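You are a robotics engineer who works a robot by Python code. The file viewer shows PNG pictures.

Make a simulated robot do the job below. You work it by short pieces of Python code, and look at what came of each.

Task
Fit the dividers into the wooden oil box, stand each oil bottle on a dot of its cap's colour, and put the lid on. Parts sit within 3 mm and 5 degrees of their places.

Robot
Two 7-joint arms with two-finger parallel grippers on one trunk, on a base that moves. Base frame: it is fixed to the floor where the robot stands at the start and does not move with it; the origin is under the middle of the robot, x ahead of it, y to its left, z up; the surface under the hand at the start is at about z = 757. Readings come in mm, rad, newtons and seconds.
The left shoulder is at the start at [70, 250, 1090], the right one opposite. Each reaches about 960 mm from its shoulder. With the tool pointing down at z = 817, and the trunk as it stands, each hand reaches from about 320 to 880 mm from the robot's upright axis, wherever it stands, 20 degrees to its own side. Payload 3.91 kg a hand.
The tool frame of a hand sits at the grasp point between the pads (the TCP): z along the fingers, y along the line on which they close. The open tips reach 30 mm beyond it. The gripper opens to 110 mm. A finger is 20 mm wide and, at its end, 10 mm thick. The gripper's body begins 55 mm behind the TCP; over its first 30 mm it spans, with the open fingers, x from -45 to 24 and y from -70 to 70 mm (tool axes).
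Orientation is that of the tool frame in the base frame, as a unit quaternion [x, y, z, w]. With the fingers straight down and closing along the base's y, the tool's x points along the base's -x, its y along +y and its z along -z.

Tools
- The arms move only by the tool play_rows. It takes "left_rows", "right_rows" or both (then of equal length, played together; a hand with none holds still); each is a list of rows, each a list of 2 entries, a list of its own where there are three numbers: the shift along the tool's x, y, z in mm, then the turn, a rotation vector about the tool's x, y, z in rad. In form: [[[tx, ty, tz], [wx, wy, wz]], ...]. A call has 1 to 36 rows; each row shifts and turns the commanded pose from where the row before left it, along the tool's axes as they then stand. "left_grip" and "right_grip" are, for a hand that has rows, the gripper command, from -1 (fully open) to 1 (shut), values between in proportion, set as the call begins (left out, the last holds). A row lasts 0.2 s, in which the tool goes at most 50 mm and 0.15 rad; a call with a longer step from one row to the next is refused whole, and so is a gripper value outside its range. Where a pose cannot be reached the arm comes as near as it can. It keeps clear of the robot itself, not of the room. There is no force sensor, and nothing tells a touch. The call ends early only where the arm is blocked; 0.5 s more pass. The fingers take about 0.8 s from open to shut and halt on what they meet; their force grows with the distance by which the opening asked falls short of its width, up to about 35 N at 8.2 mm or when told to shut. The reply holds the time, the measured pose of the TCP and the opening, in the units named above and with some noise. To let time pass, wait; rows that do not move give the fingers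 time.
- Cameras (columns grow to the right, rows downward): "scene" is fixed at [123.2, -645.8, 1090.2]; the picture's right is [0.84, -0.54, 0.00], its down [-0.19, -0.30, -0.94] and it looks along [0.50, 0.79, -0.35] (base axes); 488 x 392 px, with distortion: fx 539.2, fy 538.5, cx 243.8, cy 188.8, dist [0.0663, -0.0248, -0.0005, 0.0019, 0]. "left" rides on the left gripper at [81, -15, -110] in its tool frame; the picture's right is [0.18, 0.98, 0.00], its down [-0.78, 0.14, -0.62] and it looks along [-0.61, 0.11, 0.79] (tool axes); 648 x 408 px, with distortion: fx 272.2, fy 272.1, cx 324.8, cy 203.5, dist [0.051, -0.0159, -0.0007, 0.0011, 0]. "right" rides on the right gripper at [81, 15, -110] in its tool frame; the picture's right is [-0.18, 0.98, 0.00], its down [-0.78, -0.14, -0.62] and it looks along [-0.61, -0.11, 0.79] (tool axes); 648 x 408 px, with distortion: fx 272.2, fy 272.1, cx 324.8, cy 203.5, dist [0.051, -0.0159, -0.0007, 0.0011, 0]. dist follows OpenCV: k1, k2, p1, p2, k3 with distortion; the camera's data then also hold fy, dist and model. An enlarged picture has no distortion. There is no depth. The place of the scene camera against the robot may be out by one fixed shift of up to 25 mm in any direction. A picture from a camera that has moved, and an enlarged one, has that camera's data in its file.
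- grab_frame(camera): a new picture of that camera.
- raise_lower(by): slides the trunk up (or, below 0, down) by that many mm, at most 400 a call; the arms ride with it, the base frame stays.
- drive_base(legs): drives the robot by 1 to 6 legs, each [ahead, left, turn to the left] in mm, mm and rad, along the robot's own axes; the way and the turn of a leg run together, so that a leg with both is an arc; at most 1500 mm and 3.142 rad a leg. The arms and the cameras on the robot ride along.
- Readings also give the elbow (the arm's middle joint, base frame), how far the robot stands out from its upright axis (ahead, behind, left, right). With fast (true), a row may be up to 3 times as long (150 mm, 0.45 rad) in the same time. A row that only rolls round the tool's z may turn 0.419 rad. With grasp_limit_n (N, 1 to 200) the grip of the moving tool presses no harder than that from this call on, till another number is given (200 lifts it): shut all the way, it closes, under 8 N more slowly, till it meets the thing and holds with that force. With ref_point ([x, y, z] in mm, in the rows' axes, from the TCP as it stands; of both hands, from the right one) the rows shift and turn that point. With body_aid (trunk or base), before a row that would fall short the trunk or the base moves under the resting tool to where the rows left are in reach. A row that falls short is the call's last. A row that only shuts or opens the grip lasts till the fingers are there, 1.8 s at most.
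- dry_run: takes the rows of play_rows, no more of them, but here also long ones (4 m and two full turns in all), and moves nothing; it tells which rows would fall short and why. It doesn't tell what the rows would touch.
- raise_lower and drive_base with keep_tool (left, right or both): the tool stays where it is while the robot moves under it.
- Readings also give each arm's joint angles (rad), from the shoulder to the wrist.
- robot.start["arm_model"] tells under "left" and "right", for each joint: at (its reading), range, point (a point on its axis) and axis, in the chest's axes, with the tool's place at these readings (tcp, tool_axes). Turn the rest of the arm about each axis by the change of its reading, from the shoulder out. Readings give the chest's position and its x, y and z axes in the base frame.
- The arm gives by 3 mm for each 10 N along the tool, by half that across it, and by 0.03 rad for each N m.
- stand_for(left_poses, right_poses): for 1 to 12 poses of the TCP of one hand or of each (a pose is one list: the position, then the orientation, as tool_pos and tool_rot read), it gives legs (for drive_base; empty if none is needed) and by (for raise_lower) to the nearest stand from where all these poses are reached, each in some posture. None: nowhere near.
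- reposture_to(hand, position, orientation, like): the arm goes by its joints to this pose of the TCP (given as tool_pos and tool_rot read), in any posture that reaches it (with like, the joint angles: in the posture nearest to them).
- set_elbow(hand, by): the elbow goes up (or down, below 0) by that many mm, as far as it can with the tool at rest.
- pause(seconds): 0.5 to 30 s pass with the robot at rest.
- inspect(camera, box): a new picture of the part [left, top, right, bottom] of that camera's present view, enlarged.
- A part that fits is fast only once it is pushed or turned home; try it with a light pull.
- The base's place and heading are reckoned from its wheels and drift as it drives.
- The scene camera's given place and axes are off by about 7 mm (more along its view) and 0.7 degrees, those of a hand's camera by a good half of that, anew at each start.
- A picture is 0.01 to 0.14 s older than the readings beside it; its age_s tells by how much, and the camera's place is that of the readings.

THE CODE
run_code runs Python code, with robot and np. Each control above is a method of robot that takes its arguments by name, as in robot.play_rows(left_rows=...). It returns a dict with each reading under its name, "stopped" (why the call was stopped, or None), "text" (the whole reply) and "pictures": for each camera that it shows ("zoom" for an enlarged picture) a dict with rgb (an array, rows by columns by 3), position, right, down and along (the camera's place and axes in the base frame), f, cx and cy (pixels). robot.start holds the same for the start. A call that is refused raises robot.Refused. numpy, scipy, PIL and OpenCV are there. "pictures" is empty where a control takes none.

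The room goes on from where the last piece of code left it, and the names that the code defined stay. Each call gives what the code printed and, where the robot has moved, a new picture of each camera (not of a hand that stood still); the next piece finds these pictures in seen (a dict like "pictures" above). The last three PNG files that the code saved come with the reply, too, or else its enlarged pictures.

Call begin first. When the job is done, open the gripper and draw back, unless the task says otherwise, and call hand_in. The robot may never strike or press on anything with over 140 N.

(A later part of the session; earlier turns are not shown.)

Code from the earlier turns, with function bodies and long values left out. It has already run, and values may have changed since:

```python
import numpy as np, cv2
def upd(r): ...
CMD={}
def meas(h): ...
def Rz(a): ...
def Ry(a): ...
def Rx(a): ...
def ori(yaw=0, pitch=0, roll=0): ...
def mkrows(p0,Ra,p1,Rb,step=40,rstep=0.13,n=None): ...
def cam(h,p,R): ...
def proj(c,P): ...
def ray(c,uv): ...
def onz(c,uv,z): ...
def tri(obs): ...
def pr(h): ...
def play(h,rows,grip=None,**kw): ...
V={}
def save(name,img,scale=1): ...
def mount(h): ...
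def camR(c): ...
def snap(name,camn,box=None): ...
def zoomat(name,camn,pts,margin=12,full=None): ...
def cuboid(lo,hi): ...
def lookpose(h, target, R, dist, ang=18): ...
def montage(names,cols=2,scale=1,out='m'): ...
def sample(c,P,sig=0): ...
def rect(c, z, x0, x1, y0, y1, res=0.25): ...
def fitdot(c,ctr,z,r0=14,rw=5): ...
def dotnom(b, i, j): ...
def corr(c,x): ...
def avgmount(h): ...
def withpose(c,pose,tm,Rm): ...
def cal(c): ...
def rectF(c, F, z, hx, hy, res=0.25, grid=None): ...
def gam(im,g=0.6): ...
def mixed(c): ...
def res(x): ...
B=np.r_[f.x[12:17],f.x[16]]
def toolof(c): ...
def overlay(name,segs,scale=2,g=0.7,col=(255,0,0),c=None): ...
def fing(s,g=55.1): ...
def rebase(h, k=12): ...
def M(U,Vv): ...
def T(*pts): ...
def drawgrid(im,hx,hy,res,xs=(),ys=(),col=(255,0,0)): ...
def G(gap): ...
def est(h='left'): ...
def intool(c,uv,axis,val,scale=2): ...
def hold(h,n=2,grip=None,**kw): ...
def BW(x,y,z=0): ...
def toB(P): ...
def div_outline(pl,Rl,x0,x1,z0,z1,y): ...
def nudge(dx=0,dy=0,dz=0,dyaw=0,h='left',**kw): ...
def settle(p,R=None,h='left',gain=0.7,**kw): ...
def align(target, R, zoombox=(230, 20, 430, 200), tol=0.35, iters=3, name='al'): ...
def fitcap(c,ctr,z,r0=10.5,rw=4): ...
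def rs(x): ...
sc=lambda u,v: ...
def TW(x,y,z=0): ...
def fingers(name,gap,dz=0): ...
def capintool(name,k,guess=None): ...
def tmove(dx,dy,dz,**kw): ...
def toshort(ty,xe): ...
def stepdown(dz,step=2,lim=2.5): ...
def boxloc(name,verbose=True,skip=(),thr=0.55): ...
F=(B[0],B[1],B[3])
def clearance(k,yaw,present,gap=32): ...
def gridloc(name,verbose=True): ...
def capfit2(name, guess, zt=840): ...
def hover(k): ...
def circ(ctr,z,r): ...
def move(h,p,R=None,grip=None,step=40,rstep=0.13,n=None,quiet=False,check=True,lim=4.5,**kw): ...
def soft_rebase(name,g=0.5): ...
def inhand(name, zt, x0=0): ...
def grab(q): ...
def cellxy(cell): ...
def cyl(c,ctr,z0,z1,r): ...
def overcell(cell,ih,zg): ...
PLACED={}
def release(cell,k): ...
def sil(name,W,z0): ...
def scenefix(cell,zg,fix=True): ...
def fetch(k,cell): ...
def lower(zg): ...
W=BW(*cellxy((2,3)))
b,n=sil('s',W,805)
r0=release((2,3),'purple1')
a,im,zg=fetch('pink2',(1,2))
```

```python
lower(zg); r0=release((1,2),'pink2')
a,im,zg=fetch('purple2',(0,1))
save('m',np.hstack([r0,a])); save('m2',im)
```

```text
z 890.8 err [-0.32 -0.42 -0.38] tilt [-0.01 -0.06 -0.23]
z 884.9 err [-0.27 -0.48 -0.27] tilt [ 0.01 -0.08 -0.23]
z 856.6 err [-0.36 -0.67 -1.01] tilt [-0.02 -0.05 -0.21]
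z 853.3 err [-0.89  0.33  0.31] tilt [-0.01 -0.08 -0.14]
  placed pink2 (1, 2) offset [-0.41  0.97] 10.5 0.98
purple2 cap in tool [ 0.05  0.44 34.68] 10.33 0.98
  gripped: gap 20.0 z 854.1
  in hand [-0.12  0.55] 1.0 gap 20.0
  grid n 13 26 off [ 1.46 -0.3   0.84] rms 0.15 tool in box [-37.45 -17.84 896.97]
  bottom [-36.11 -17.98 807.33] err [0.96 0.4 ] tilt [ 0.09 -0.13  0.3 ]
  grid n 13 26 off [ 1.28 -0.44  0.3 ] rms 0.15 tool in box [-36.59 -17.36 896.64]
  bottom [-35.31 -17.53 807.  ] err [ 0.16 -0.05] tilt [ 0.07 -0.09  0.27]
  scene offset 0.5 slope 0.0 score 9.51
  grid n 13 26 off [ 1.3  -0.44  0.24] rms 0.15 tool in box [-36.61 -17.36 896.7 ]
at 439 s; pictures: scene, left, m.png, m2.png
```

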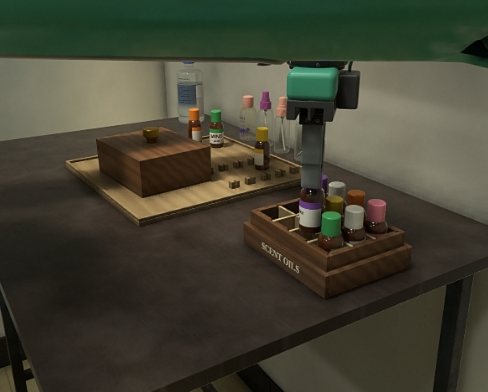

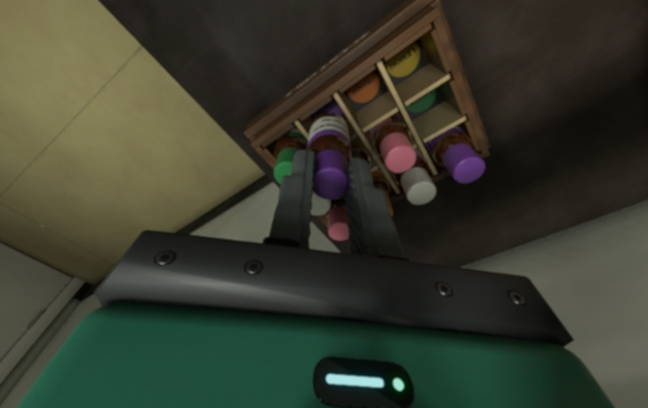

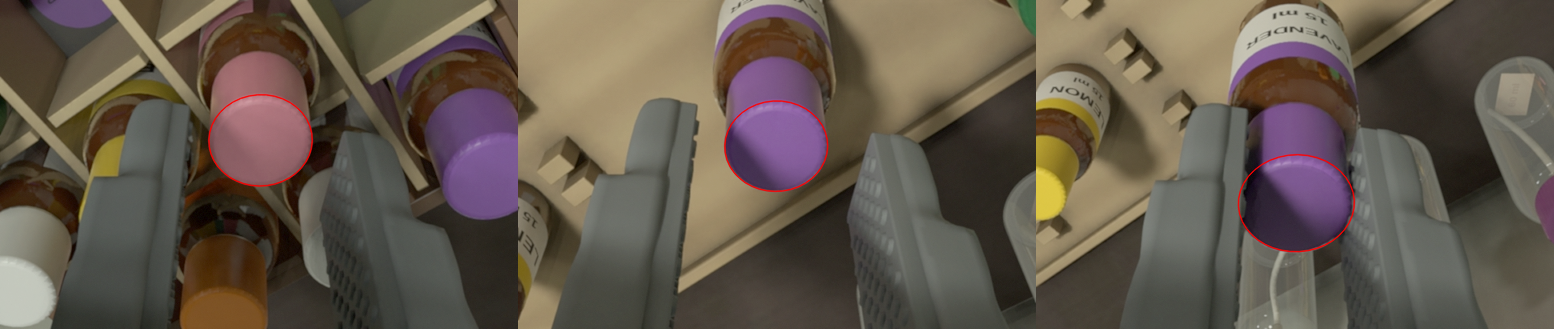

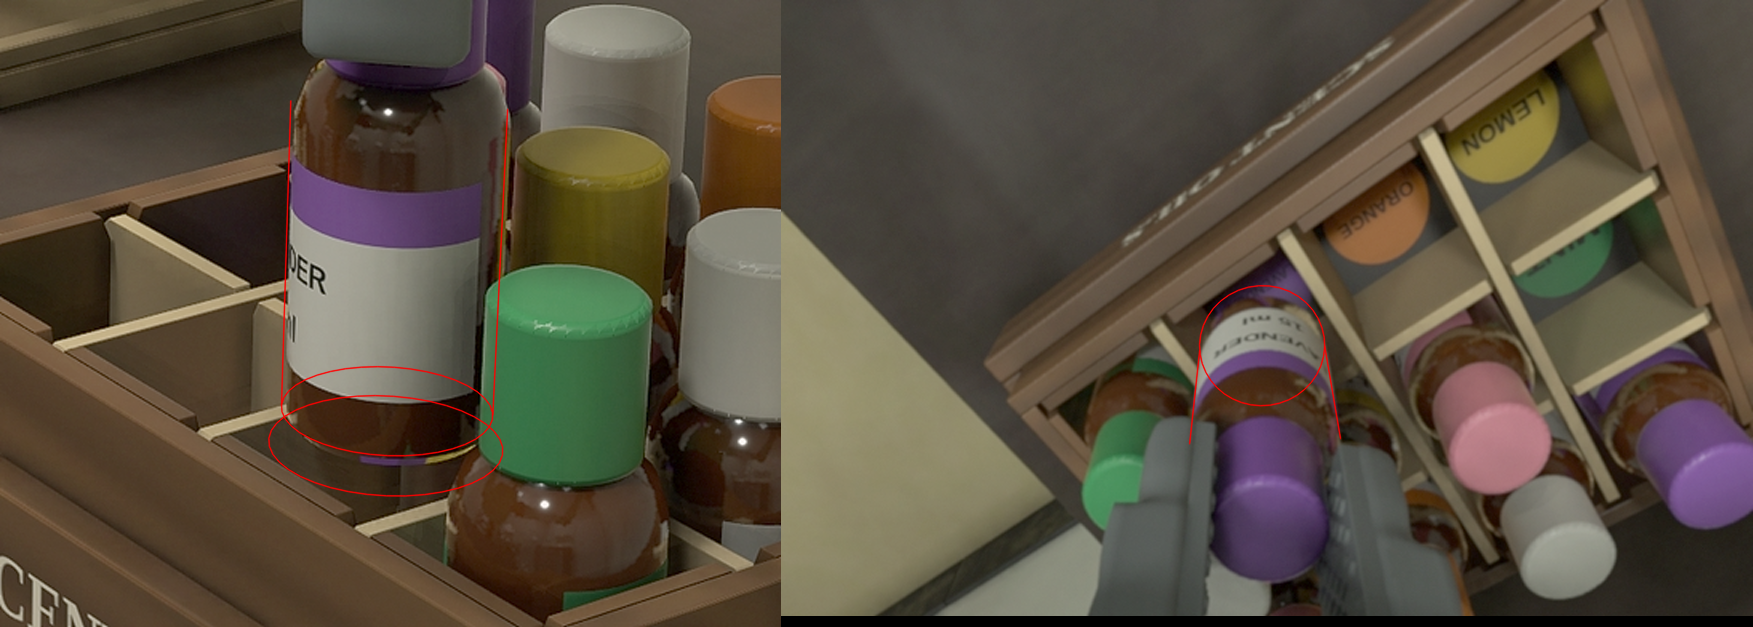

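```python
tmove(0.4,0,0,quiet=True)
lower(zg); r0=release((0,1),'purple2')
a,im,zg=fetch('green2',(1,3))
save('m',np.hstack([r0,a])); save('m2',im)
```

```text
z 891.6 err [-0.69 -0.05  0.05] tilt [-0.03 -0.06  0.14]
z 886.0 err [-0.64  0.92  0.44] tilt [ 0.06 -0.05  0.14]
z 857.8 err [-0.22 -1.23 -0.34] tilt [ 0.07 -0.04  0.08]
z 854.5 err [-1.14 -0.29  0.96] tilt [0.03 0.01 0.1 ]
  placed purple2 (0, 1) offset [-0.81  0.47] 10.45 1.0
green2 cap in tool [ 1.69  1.65 36.16] 12.01 0.58
green2 cap in tool [-1.03 -1.04 36.01] 10.42 0.84
  gripped: gap 19.6 z 854.0
  in hand [-0.02  0.34] 1.0 gap 19.6
  grid n 11 15 off [ 0.65 -1.1   1.15] rms 0.16 tool in box [ -2.69  52.6  896.  ]
  bottom [ -1.46  52.48 806.49] err [1.46 0.24] tilt [ 0.11 -0.06 -0.21]
  grid n 11 13 off [ 0.03  0.   -0.01] rms 0.1 tool in box [ -1.04  53.57 896.11]
  bottom [  0.14  53.49 806.6 ] err [-0.14 -0.76] tilt [ 0.13 -0.04 -0.19]
  grid n 11 14 off [ 0.57 -1.14  0.45] rms 0.14 tool in box [ -1.41  52.34 896.  ]
  bottom [ -0.23  52.23 806.49] err [0.23 0.49] tilt [ 0.12 -0.03 -0.2 ]
  scene offset 0.6 slope 0.0 score 8.5
  scene offset -0.5 slope 0.0 score 9.21
  grid n 11 13 off [ 0.67 -0.8   0.4 ] rms 0.12 tool in box [ -2.29  53.21 896.5 ]
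at 467 s; pictures: scene, left, m.png, m2.png
```

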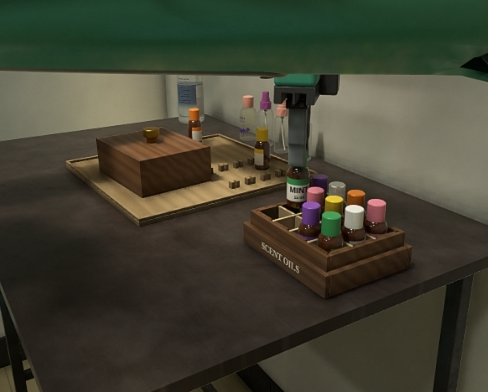

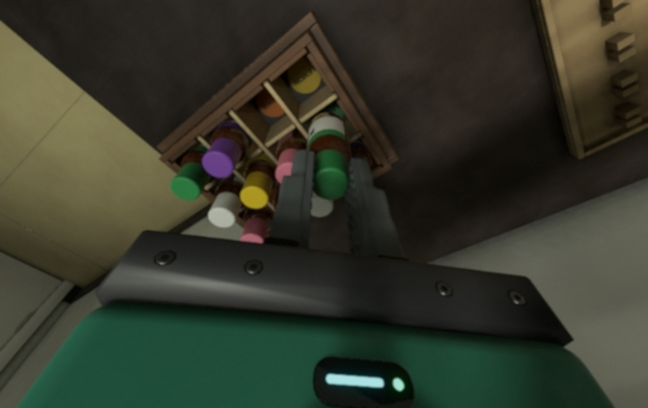

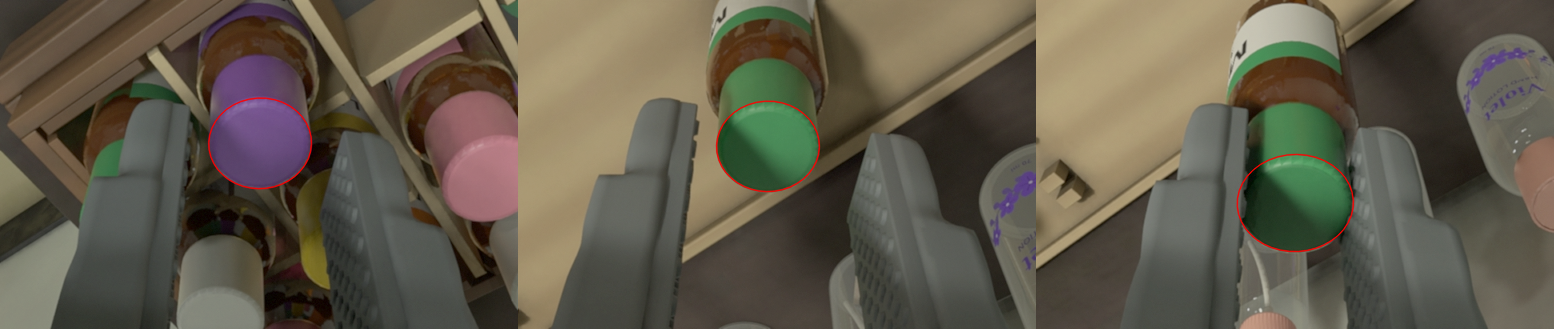

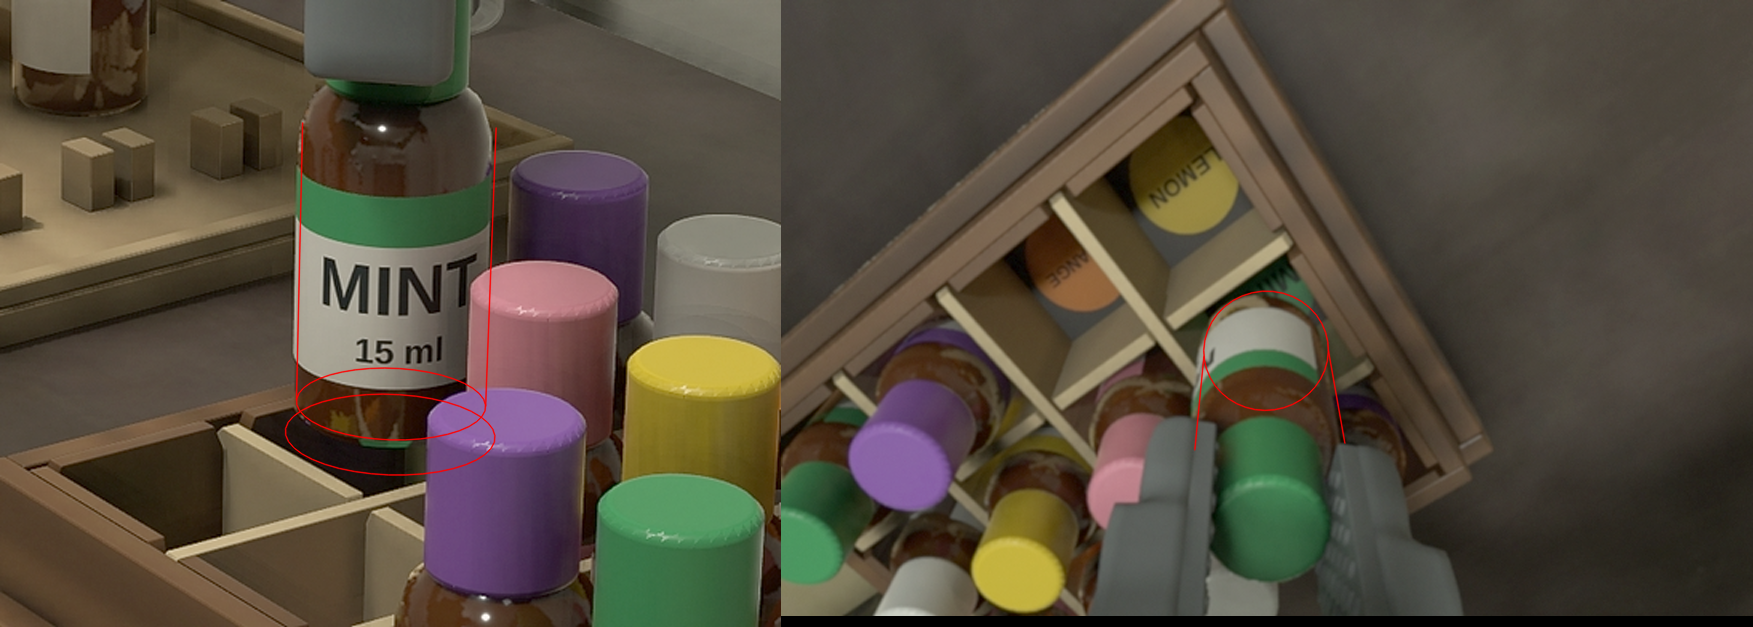

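```python
tmove(-0.3,0,0,quiet=True)
lower(zg); r0=release((1,3),'green2')
a,im,zg=fetch('orange2',(0,2))
save('m',np.hstack([r0,a])); save('m2',im)
```

```text
z 890.9 err [-1.15 -0.62 -0.03] tilt [ 0.13 -0.01 -0.16]
z 885.7 err [-0.89  1.27  0.78] tilt [ 0.1   0.   -0.13]
z 858.1 err [-0.55 -0.56  0.05] tilt [ 0.1  -0.02 -0.18]
z 853.5 err [-1.51  0.71  0.08] tilt [ 0.1  -0.05 -0.1 ]
  placed green2 (1, 3) offset [-1.49  0.59] 10.38 0.92
orange2 cap in tool [-1.24  0.04 34.38] 10.29 1.0
  gripped: gap 19.8 z 854.0
  in hand [0.49 0.4 ] 1.0 gap 19.8
  grid n 5 16 off [ 0.85 -0.82  0.44] rms 0.17 tool in box [-36.22  18.33 896.17]
  bottom [-35.31  18.48 806.67] err [ 0.16 -0.9 ] tilt [ 0.05 -0.08 -0.2 ]
  grid n 5 16 off [ 0.84 -0.77  0.45] rms 0.15 tool in box [-36.31  18.28 896.17]
  bottom [-35.4   18.43 806.66] err [ 0.25 -0.85] tilt [ 0.05 -0.08 -0.2 ]
  grid n 5 16 off [ 0.17 -1.02  0.43] rms 0.15 tool in box [-35.39  17.16 897.13]
  bottom [-34.48  17.43 807.62] err [-0.67  0.14] tilt [ 0.13 -0.08 -0.18]
  scene offset 1.5 slope -0.005 score 6.19
  scene offset -0.3 slope 0.0 score 7.51
  grid n 5 16 off [ 0.55 -1.1   0.33] rms 0.15 tool in box [-36.85  17.88 896.74]
at 494 s; pictures: scene, left, m.png, m2.png
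```

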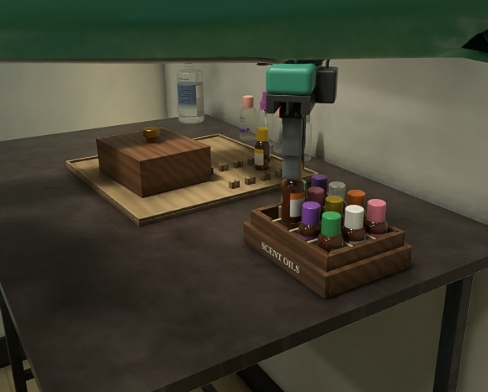

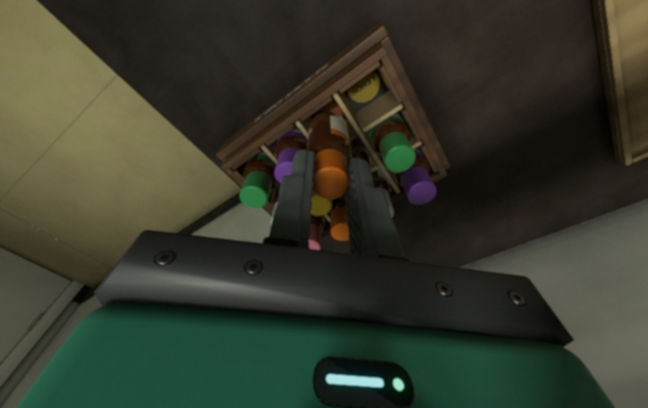

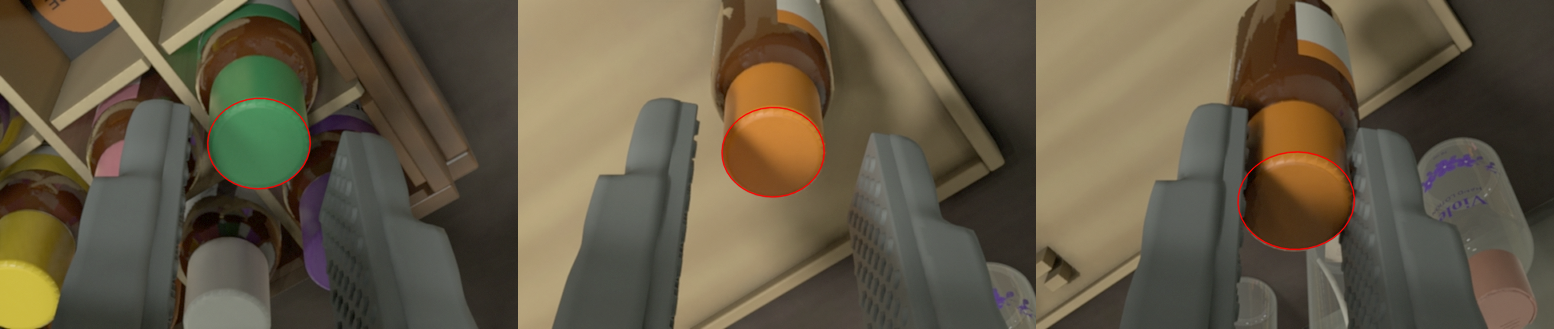

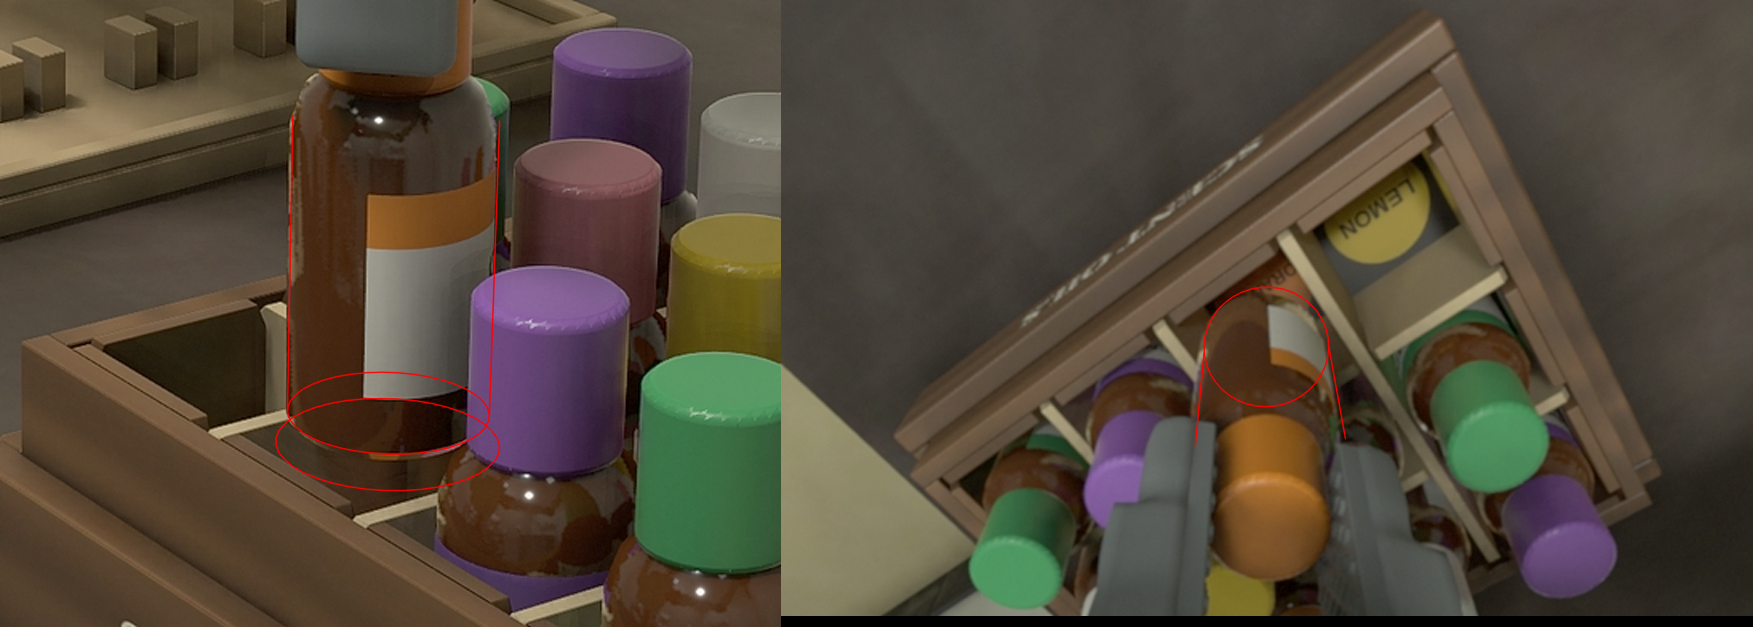

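```python
tmove(-0.3,0,0,quiet=True)
lower(zg); r0=release((0,2),'orange2')
a,im,zg=fetch('yellow2',(0,3))
save('m',np.hstack([r0,a])); save('m2',im)
```

```text
z 892.3 err [ 0.34 -0.17  1.26] tilt [ 0.09 -0.07 -0.1 ]
z 884.5 err [ 0.55  0.59 -0.48] tilt [ 0.12 -0.1  -0.1 ]
z 859.0 err [-0.09  0.18  0.95] tilt [ 0.07 -0.03 -0.05]
z 854.1 err [0.35 0.24 0.68] tilt [ 0.14 -0.16 -0.07]
  placed orange2 (0, 2) offset [-1.02 -0.68] 10.47 0.9
yellow2 cap in tool [-0.64  0.36 37.06] 10.34 1.0
  gripped: gap 19.9 z 854.5
  in hand [-0.36  0.35] 1.0 gap 19.9
  grid n 1 4 off [ 0.61 -0.63  0.24] rms 0.09 tool in box [-36.83  53.89 895.9 ]
  bottom [-35.69  53.77 805.87] err [ 0.54 -1.04] tilt [ 0.1  -0.01  0.04]
  grid n 1 5 off [ 0.81 -0.73  1.22] rms 0.19 tool in box [-36.76  52.91 896.75]
  bottom [-35.61  52.71 806.73] err [0.46 0.01] tilt [ 0.05 -0.01  0.05]
  scene offset 0.2 slope -0.005 score 6.2
  grid n 1 5 off [ 0.81 -0.73  1.22] rms 0.19 tool in box [-36.76  52.91 896.75]
at 515 s; pictures: scene, left, m.png, m2.png
```

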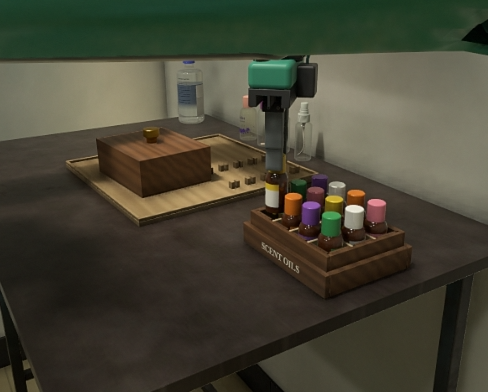

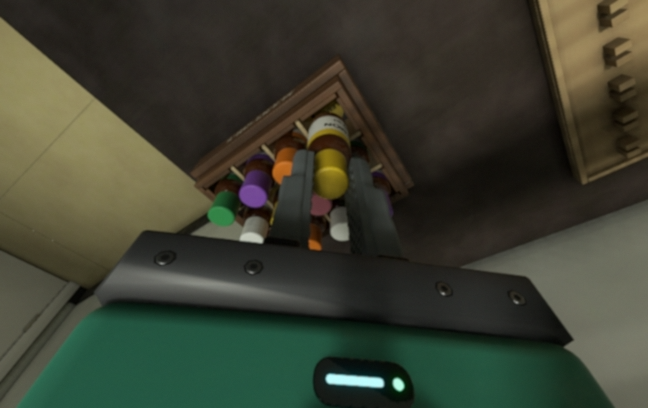

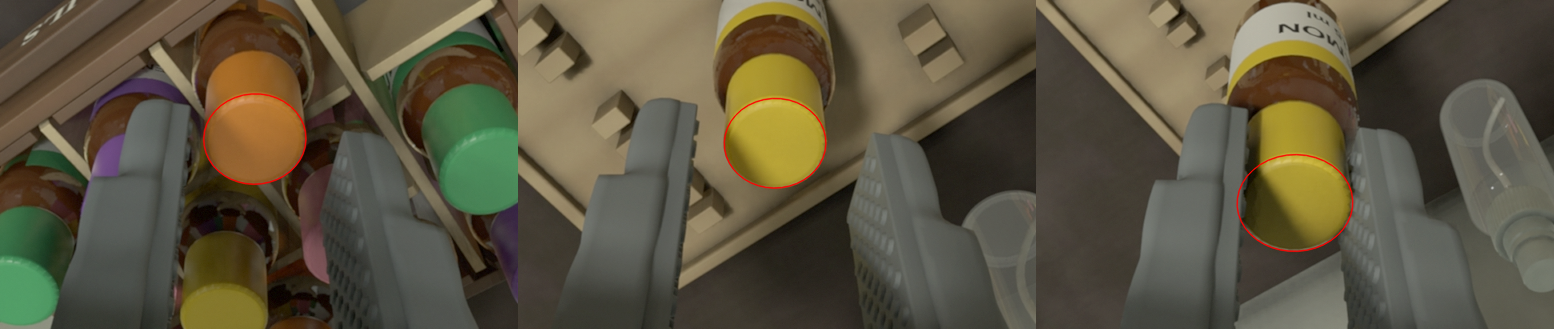

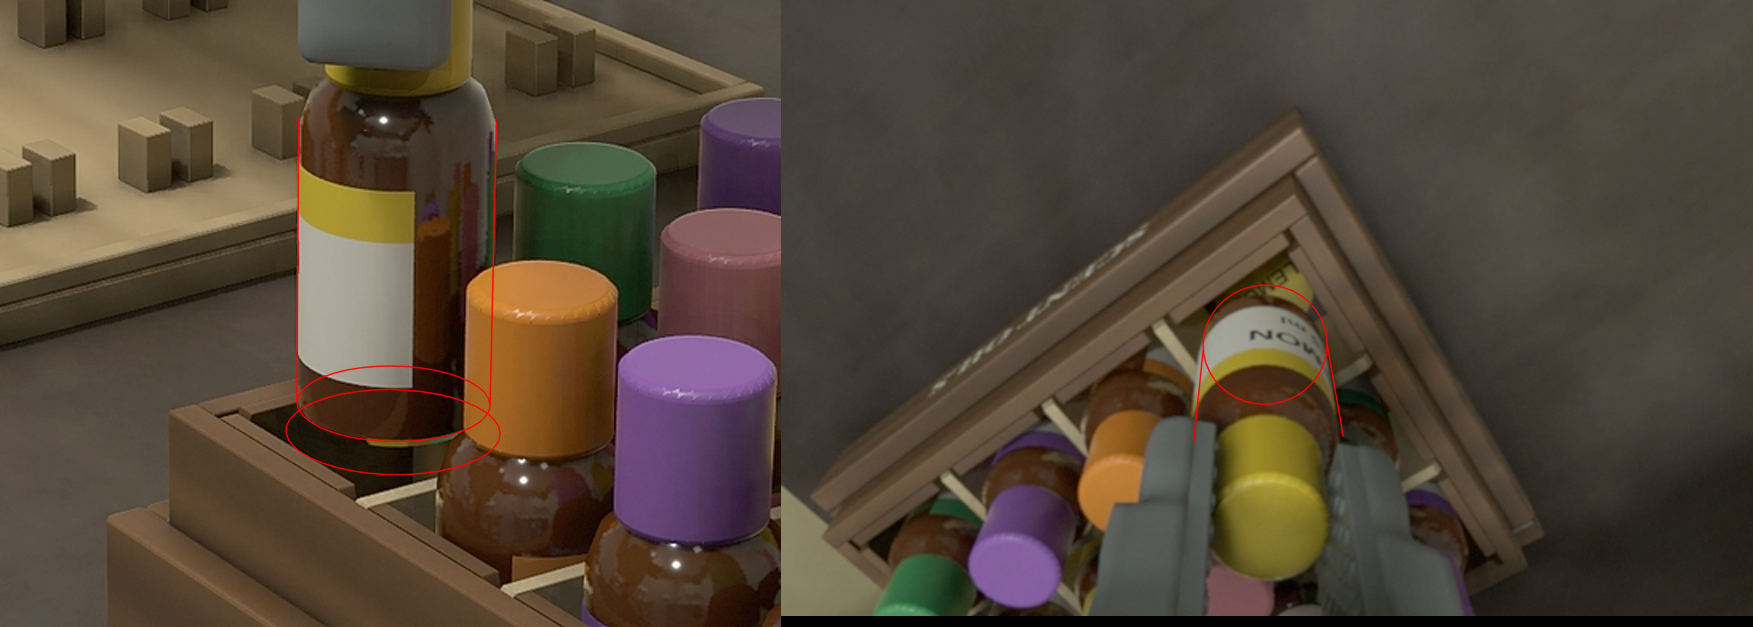

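```python
lower(zg); r0=release((0,3),'yellow2')
R_=[]
for k,(yaw,pit,dist) in enumerate([(0,14,300),(45,14,300),(-45,8,300)]):
    R=ori(yaw,pit); move('left',lookpose('left',[*B[:2],800],R,dist,ang=19),R,quiet=True,grip=G(90)); upd(robot.pause(seconds=0.5))
    f=snap(f'k{k}','left'); zoomat(f'k{k}z','left',cuboid([460,-272,780],[595,-104,840]),margin=2,full=f)
CT={}
for cell in PLACED:
    obs=[]
    for k in range(3):
        c=cal(f'k{k}z'); ctr,r,inl=fitcap(c,BW(*cellxy(cell)),840,rw=3)
        if inl>0.7: obs.append(toB([*ctr,840])[0,:2]-cellxy(cell))
    print(cell,PLACED[cell],len(obs),np.mean(obs,0) if obs else None,np.std(obs,0) if obs else None)
save('m',gam(drawgrid(rectF(cal('k0z'),F,802.5,75,92,res=0.14),75,92,0.14,(17.6,-17.6,59.6,-59.6),(35.2,0,-35.2,77.2,-77.2))))
snap('s','scene',[235,165,420,310]); save('m2',gam(V['s']['rgb']),2.4)
```

```text
z 891.8 err [ 0.41 -0.1   0.05] tilt [ 0.05 -0.02  0.03]
z 885.9 err [-0.12 -0.14  0.15] tilt [-0.03 -0.02  0.  ]
z 858.6 err [0.37 0.98 0.1 ] tilt [0.06 0.01 0.05]
z 855.5 err [0.36 0.93 1.55] tilt [0.08 0.03 0.01]
  placed yellow2 (0, 3) offset [0.45 0.76] 10.48 0.94
(2, 0) pink1 3 [-1.64 -0.03] [0.53 0.49]
(2, 1) orange1 3 [-0.25  0.46] [0.65 0.44]
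(1, 0) white1 3 [-0.74  0.12] [0.5  0.49]
(2, 2) white2 3 [-0.15  0.35] [0.4  0.49]
(1, 1) yellow1 3 [-0.44  0.08] [0.41 0.32]
(0, 0) green1 2 [ 0.56 -0.11] [0.35 0.37]
(2, 3) purple1 2 [ 0.18 -0.6 ] [0.36 0.16]
(1, 2) pink2 2 [-0.27 -0.55] [0.03 0.2 ]
(0, 1) purple2 1 [ 0.12 -0.72] [0. 0.]
(1, 3) green2 3 [-0.81 -1.15] [0.42 0.37]
(0, 2) orange2 2 [-0.3  -2.08] [0.21 0.01]
(0, 3) yellow2 3 [ 0.3  -0.93] [0.35 0.53]
at 531 s; pictures: scene, left, m.png, m2.png
```

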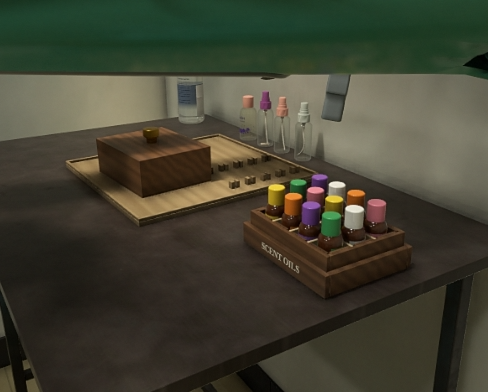

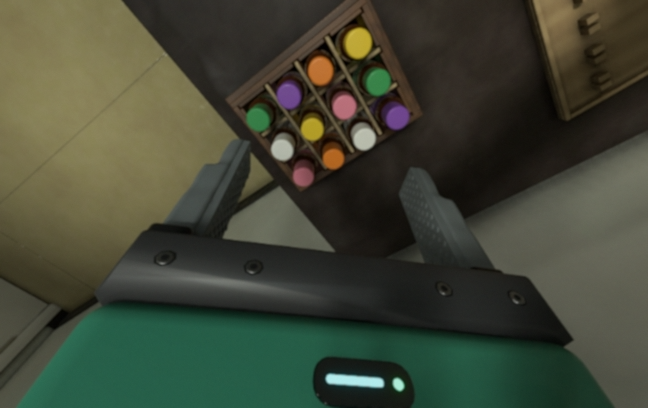

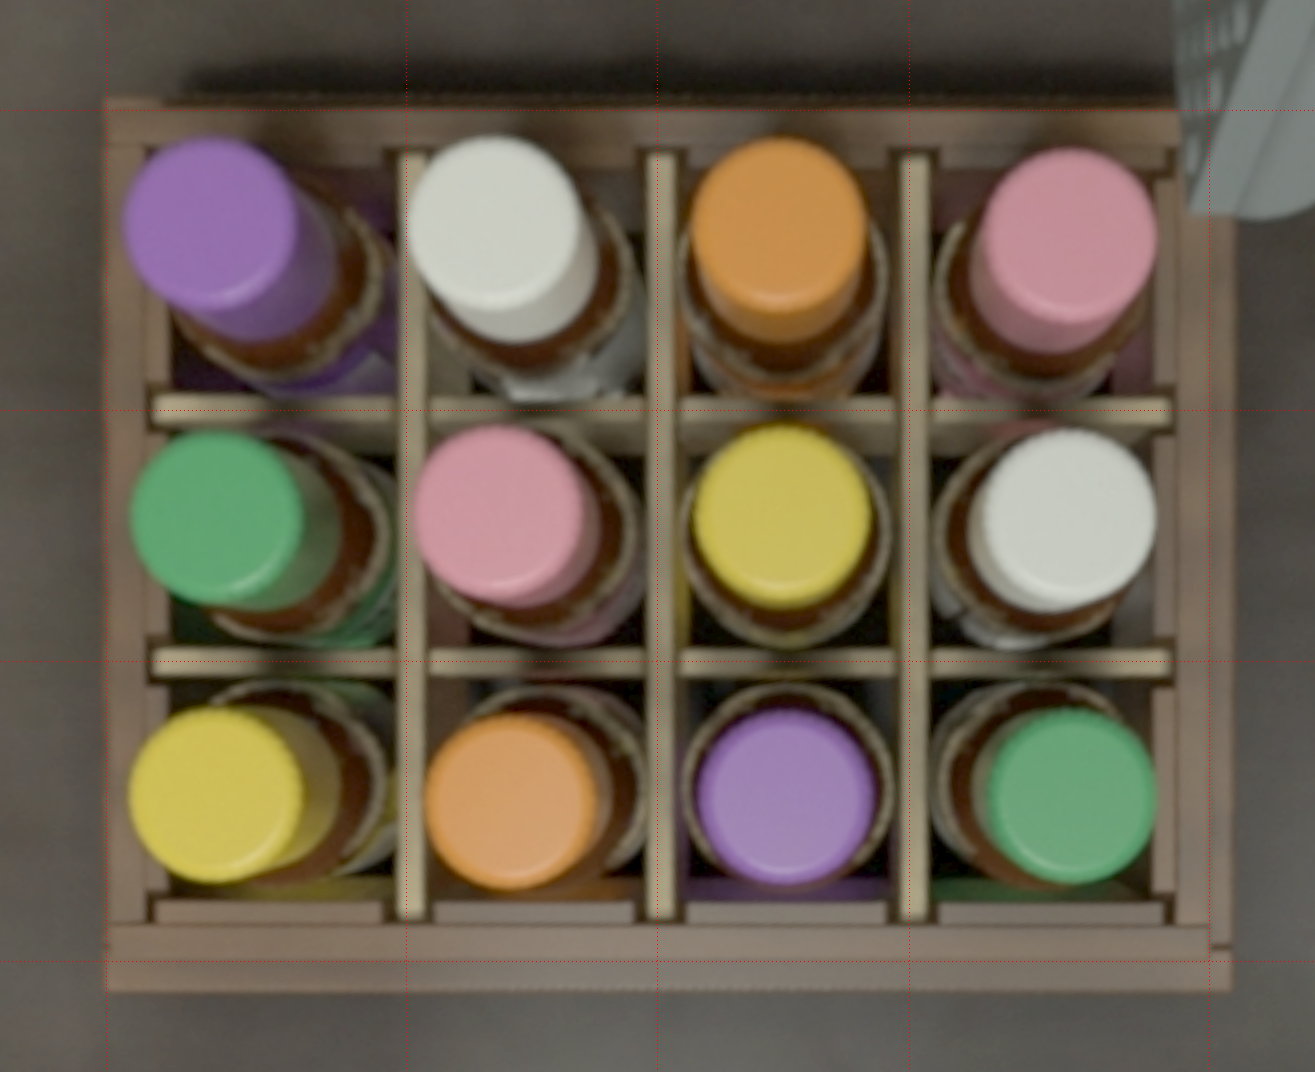

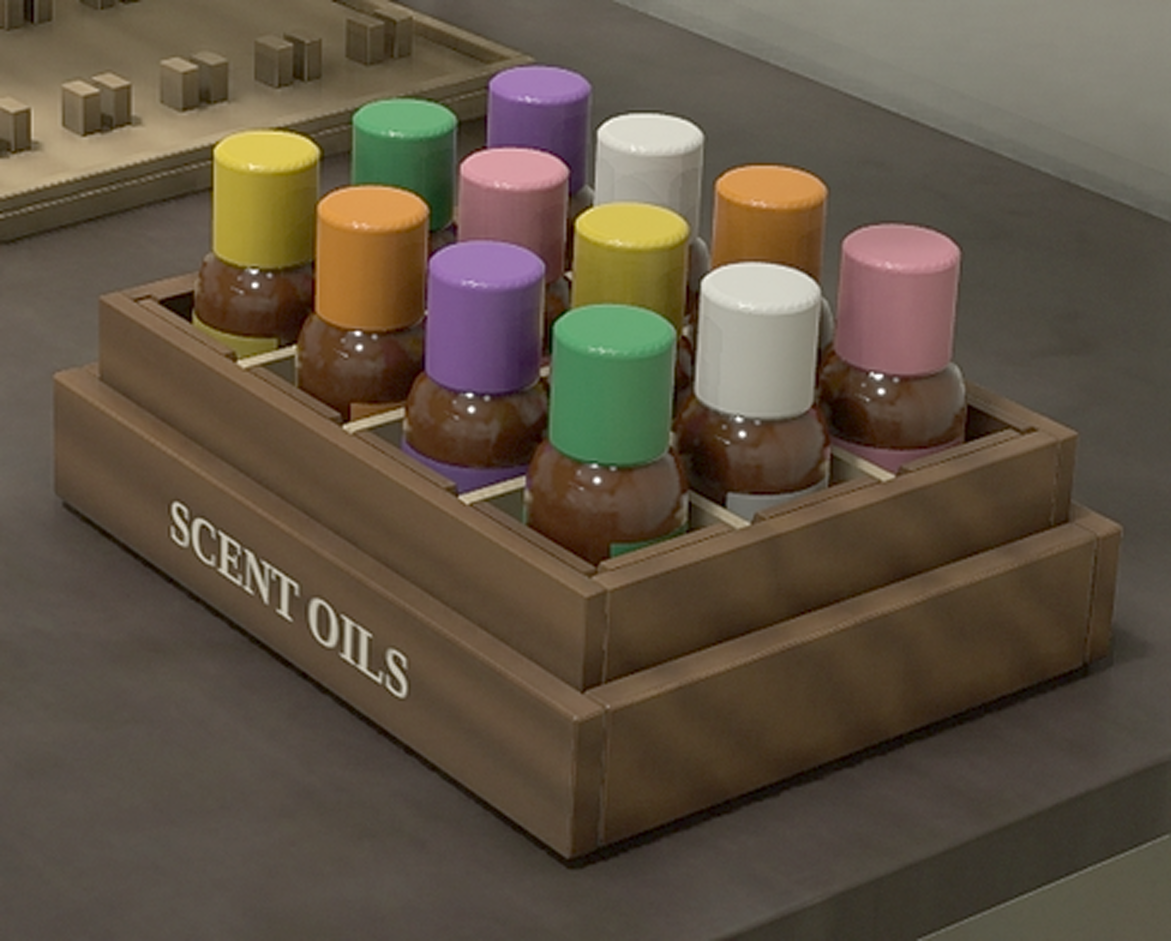

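```python
move('left',[520,-100,980],ori(0,5),quiet=True)
for k,(p,R) in enumerate([([505,190,965],ori(4,12)),([466,150,975],ori(-86,10)),([466,190,915],ori(4,0))]):
    move('left',p,R,quiet=True,grip=G(100 if k<2 else 44)); upd(robot.pause(seconds=0.5))
    f=snap(f'l{k}','left'); zoomat(f'l{k}z','left',cuboid([394,100,829],[538,278,830]),margin=4,full=f)
FL=(466,189,4.2)
save('m',gam(np.hstack([drawgrid(rectF(cal(n),FL,829,75,92,res=0.2),75,92,0.2,(0,65.5,-65.5),(0,83,-83)) for n in('l0z','l1z')])))
snap('s','scene',[85,110,225,222]); save('m2',gam(V['s']['rgb']),2.4)
snap('kn','left',[270,90,390,170]); save('m3',gam(V['kn']['rgb']),1.5)
```

```text
at 542 s; pictures: scene, left, m.png, m2.png, m3.png
```

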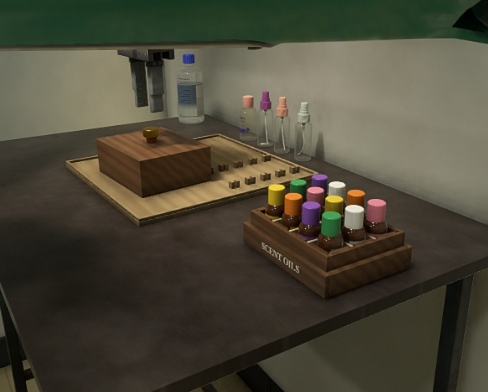

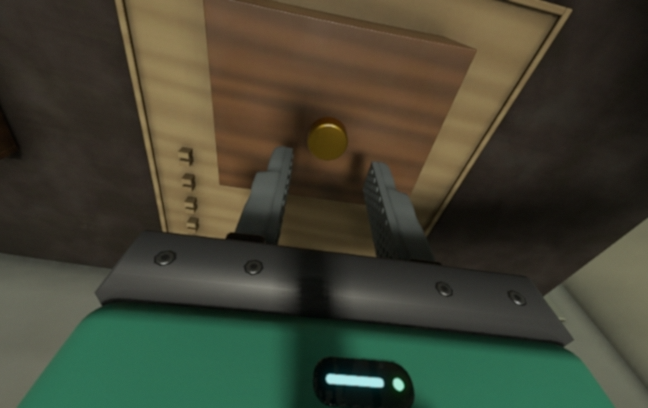

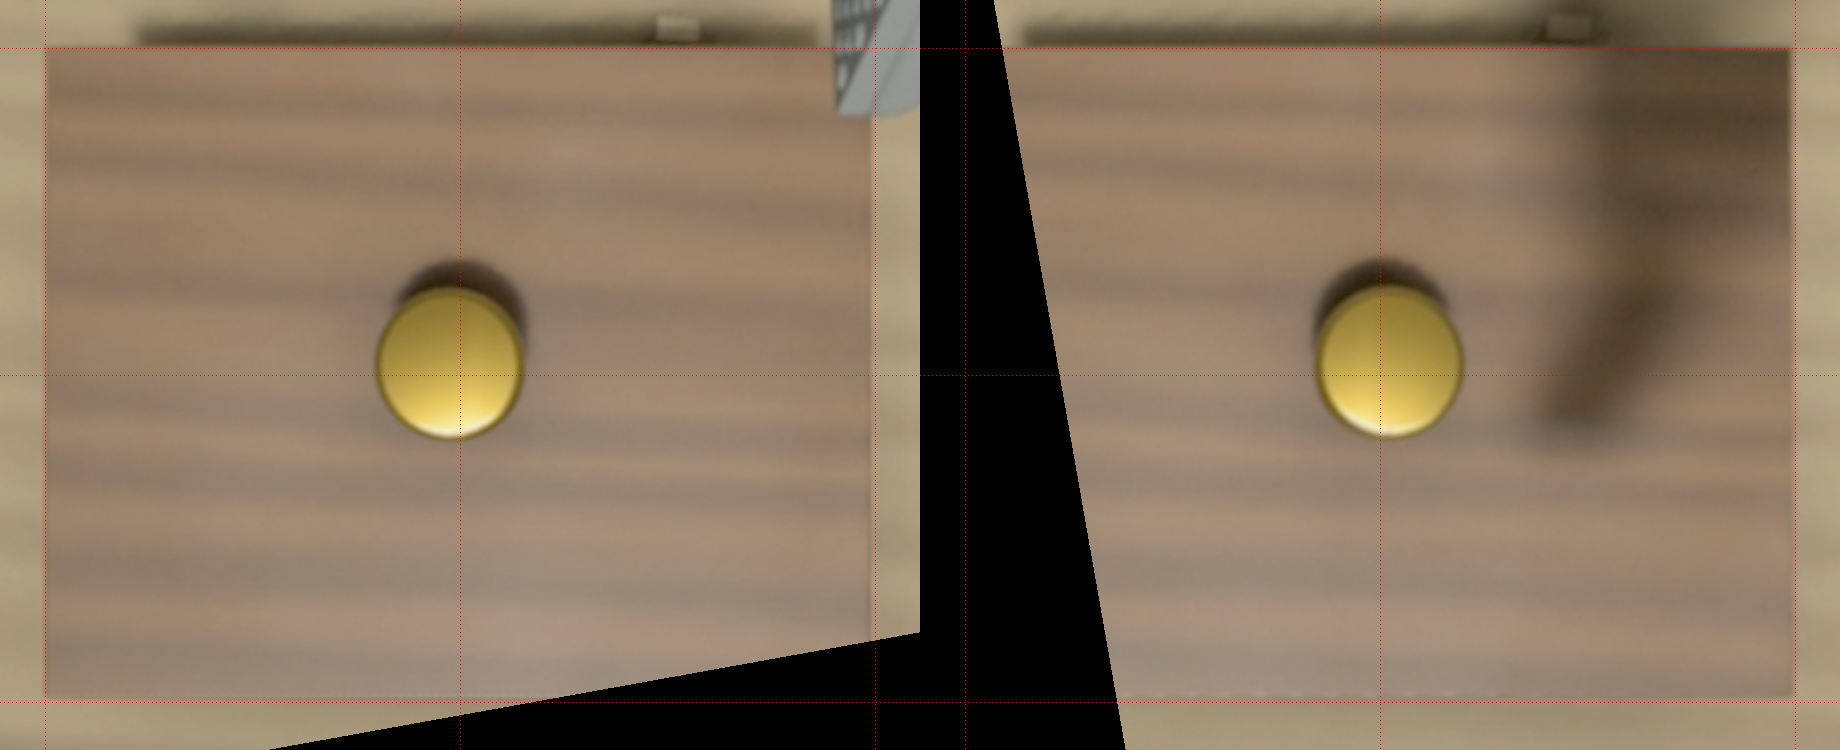

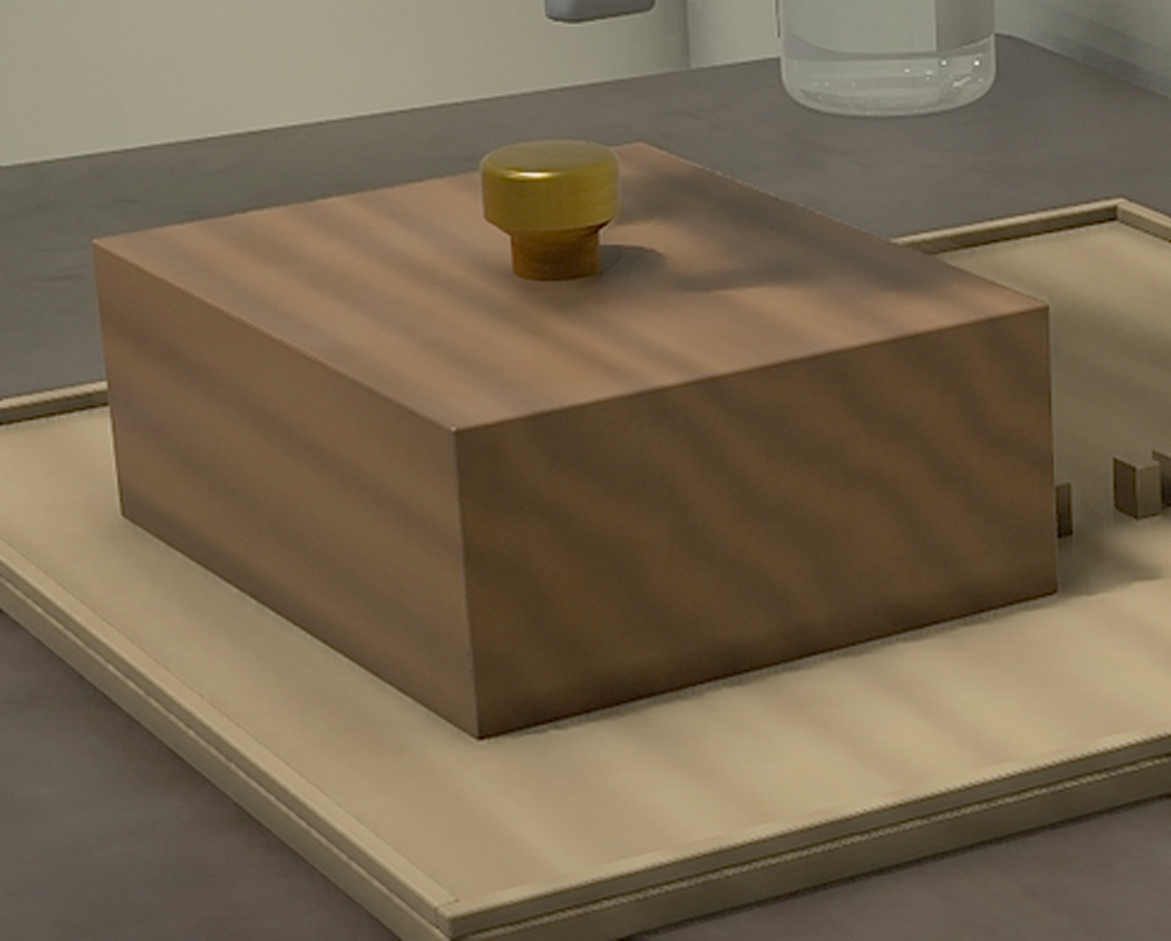

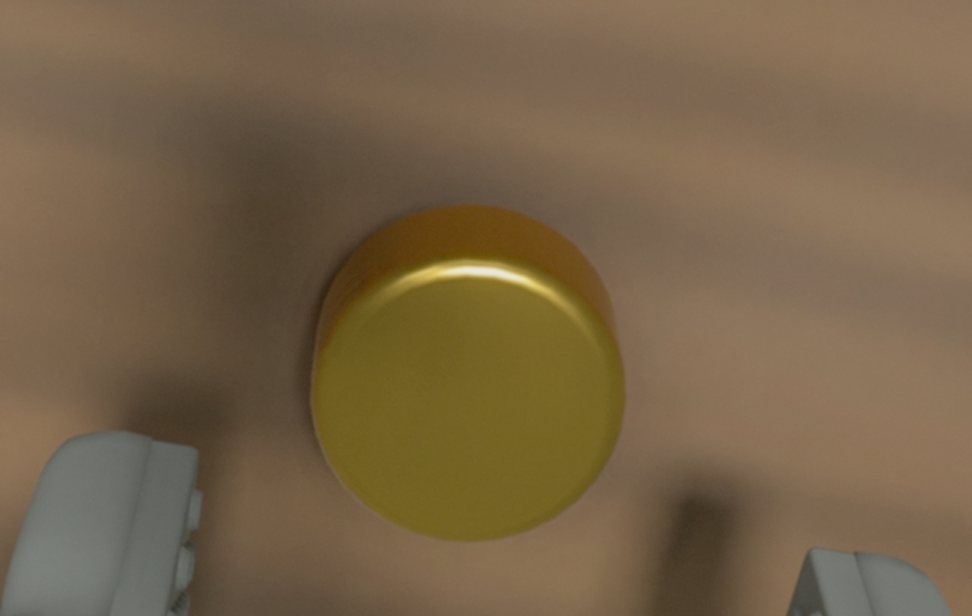

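```python
LC=np.array([466.6,189.45])
settle([*LC,888],ori(4.2,0),step=10)
move('left',[*LC,884],ori(4.2,0),step=4); upd(robot.pause(seconds=0.5))
snap('hv','left',[260,105,400,215]); c=cal('hv'); ctr,r,inl=fitcap(c,LC,849,r0=13.7,rw=3); p,R=toolof(V['hv']); q=R.T@(np.r_[ctr,849]-p); print(q,r,inl,ctr)
snap('lh','left',[130,0,560,270])
save('m',overlay('hv',[circ(ctr,849,r)],1.3))
def rectpts(F,hx,hy,z): return [np.r_[F[:2],0]+Rz(F[2])@np.array([a*hx,b*hy,z]) for a,b in((1,1),(1,-1),(-1,-1),(-1,1),(1,1))]
save('m2',overlay('lh',[rectpts(np.r_[LC,4.2],65.05,82.6,829)],2.2))
```

```text
settle err [-0.71 -0.53 -1.14] [ 0.12 -0.18  0.1 ]
left t 544.4 pos [467.  189.3 883.6] err [ 0.4  -0.15 -0.4 ] roterr deg [ 0.12 -0.11  0.16] gap 43.2 q [1.644, 0.86, -1.702, 2.166, 1.562, -1.48, 1.377]
[ 0.26 -0.43 34.36] 13.80593804521046 1.0 [467.35 188.85]
at 545 s; pictures: scene, left, m.png, m2.png
```

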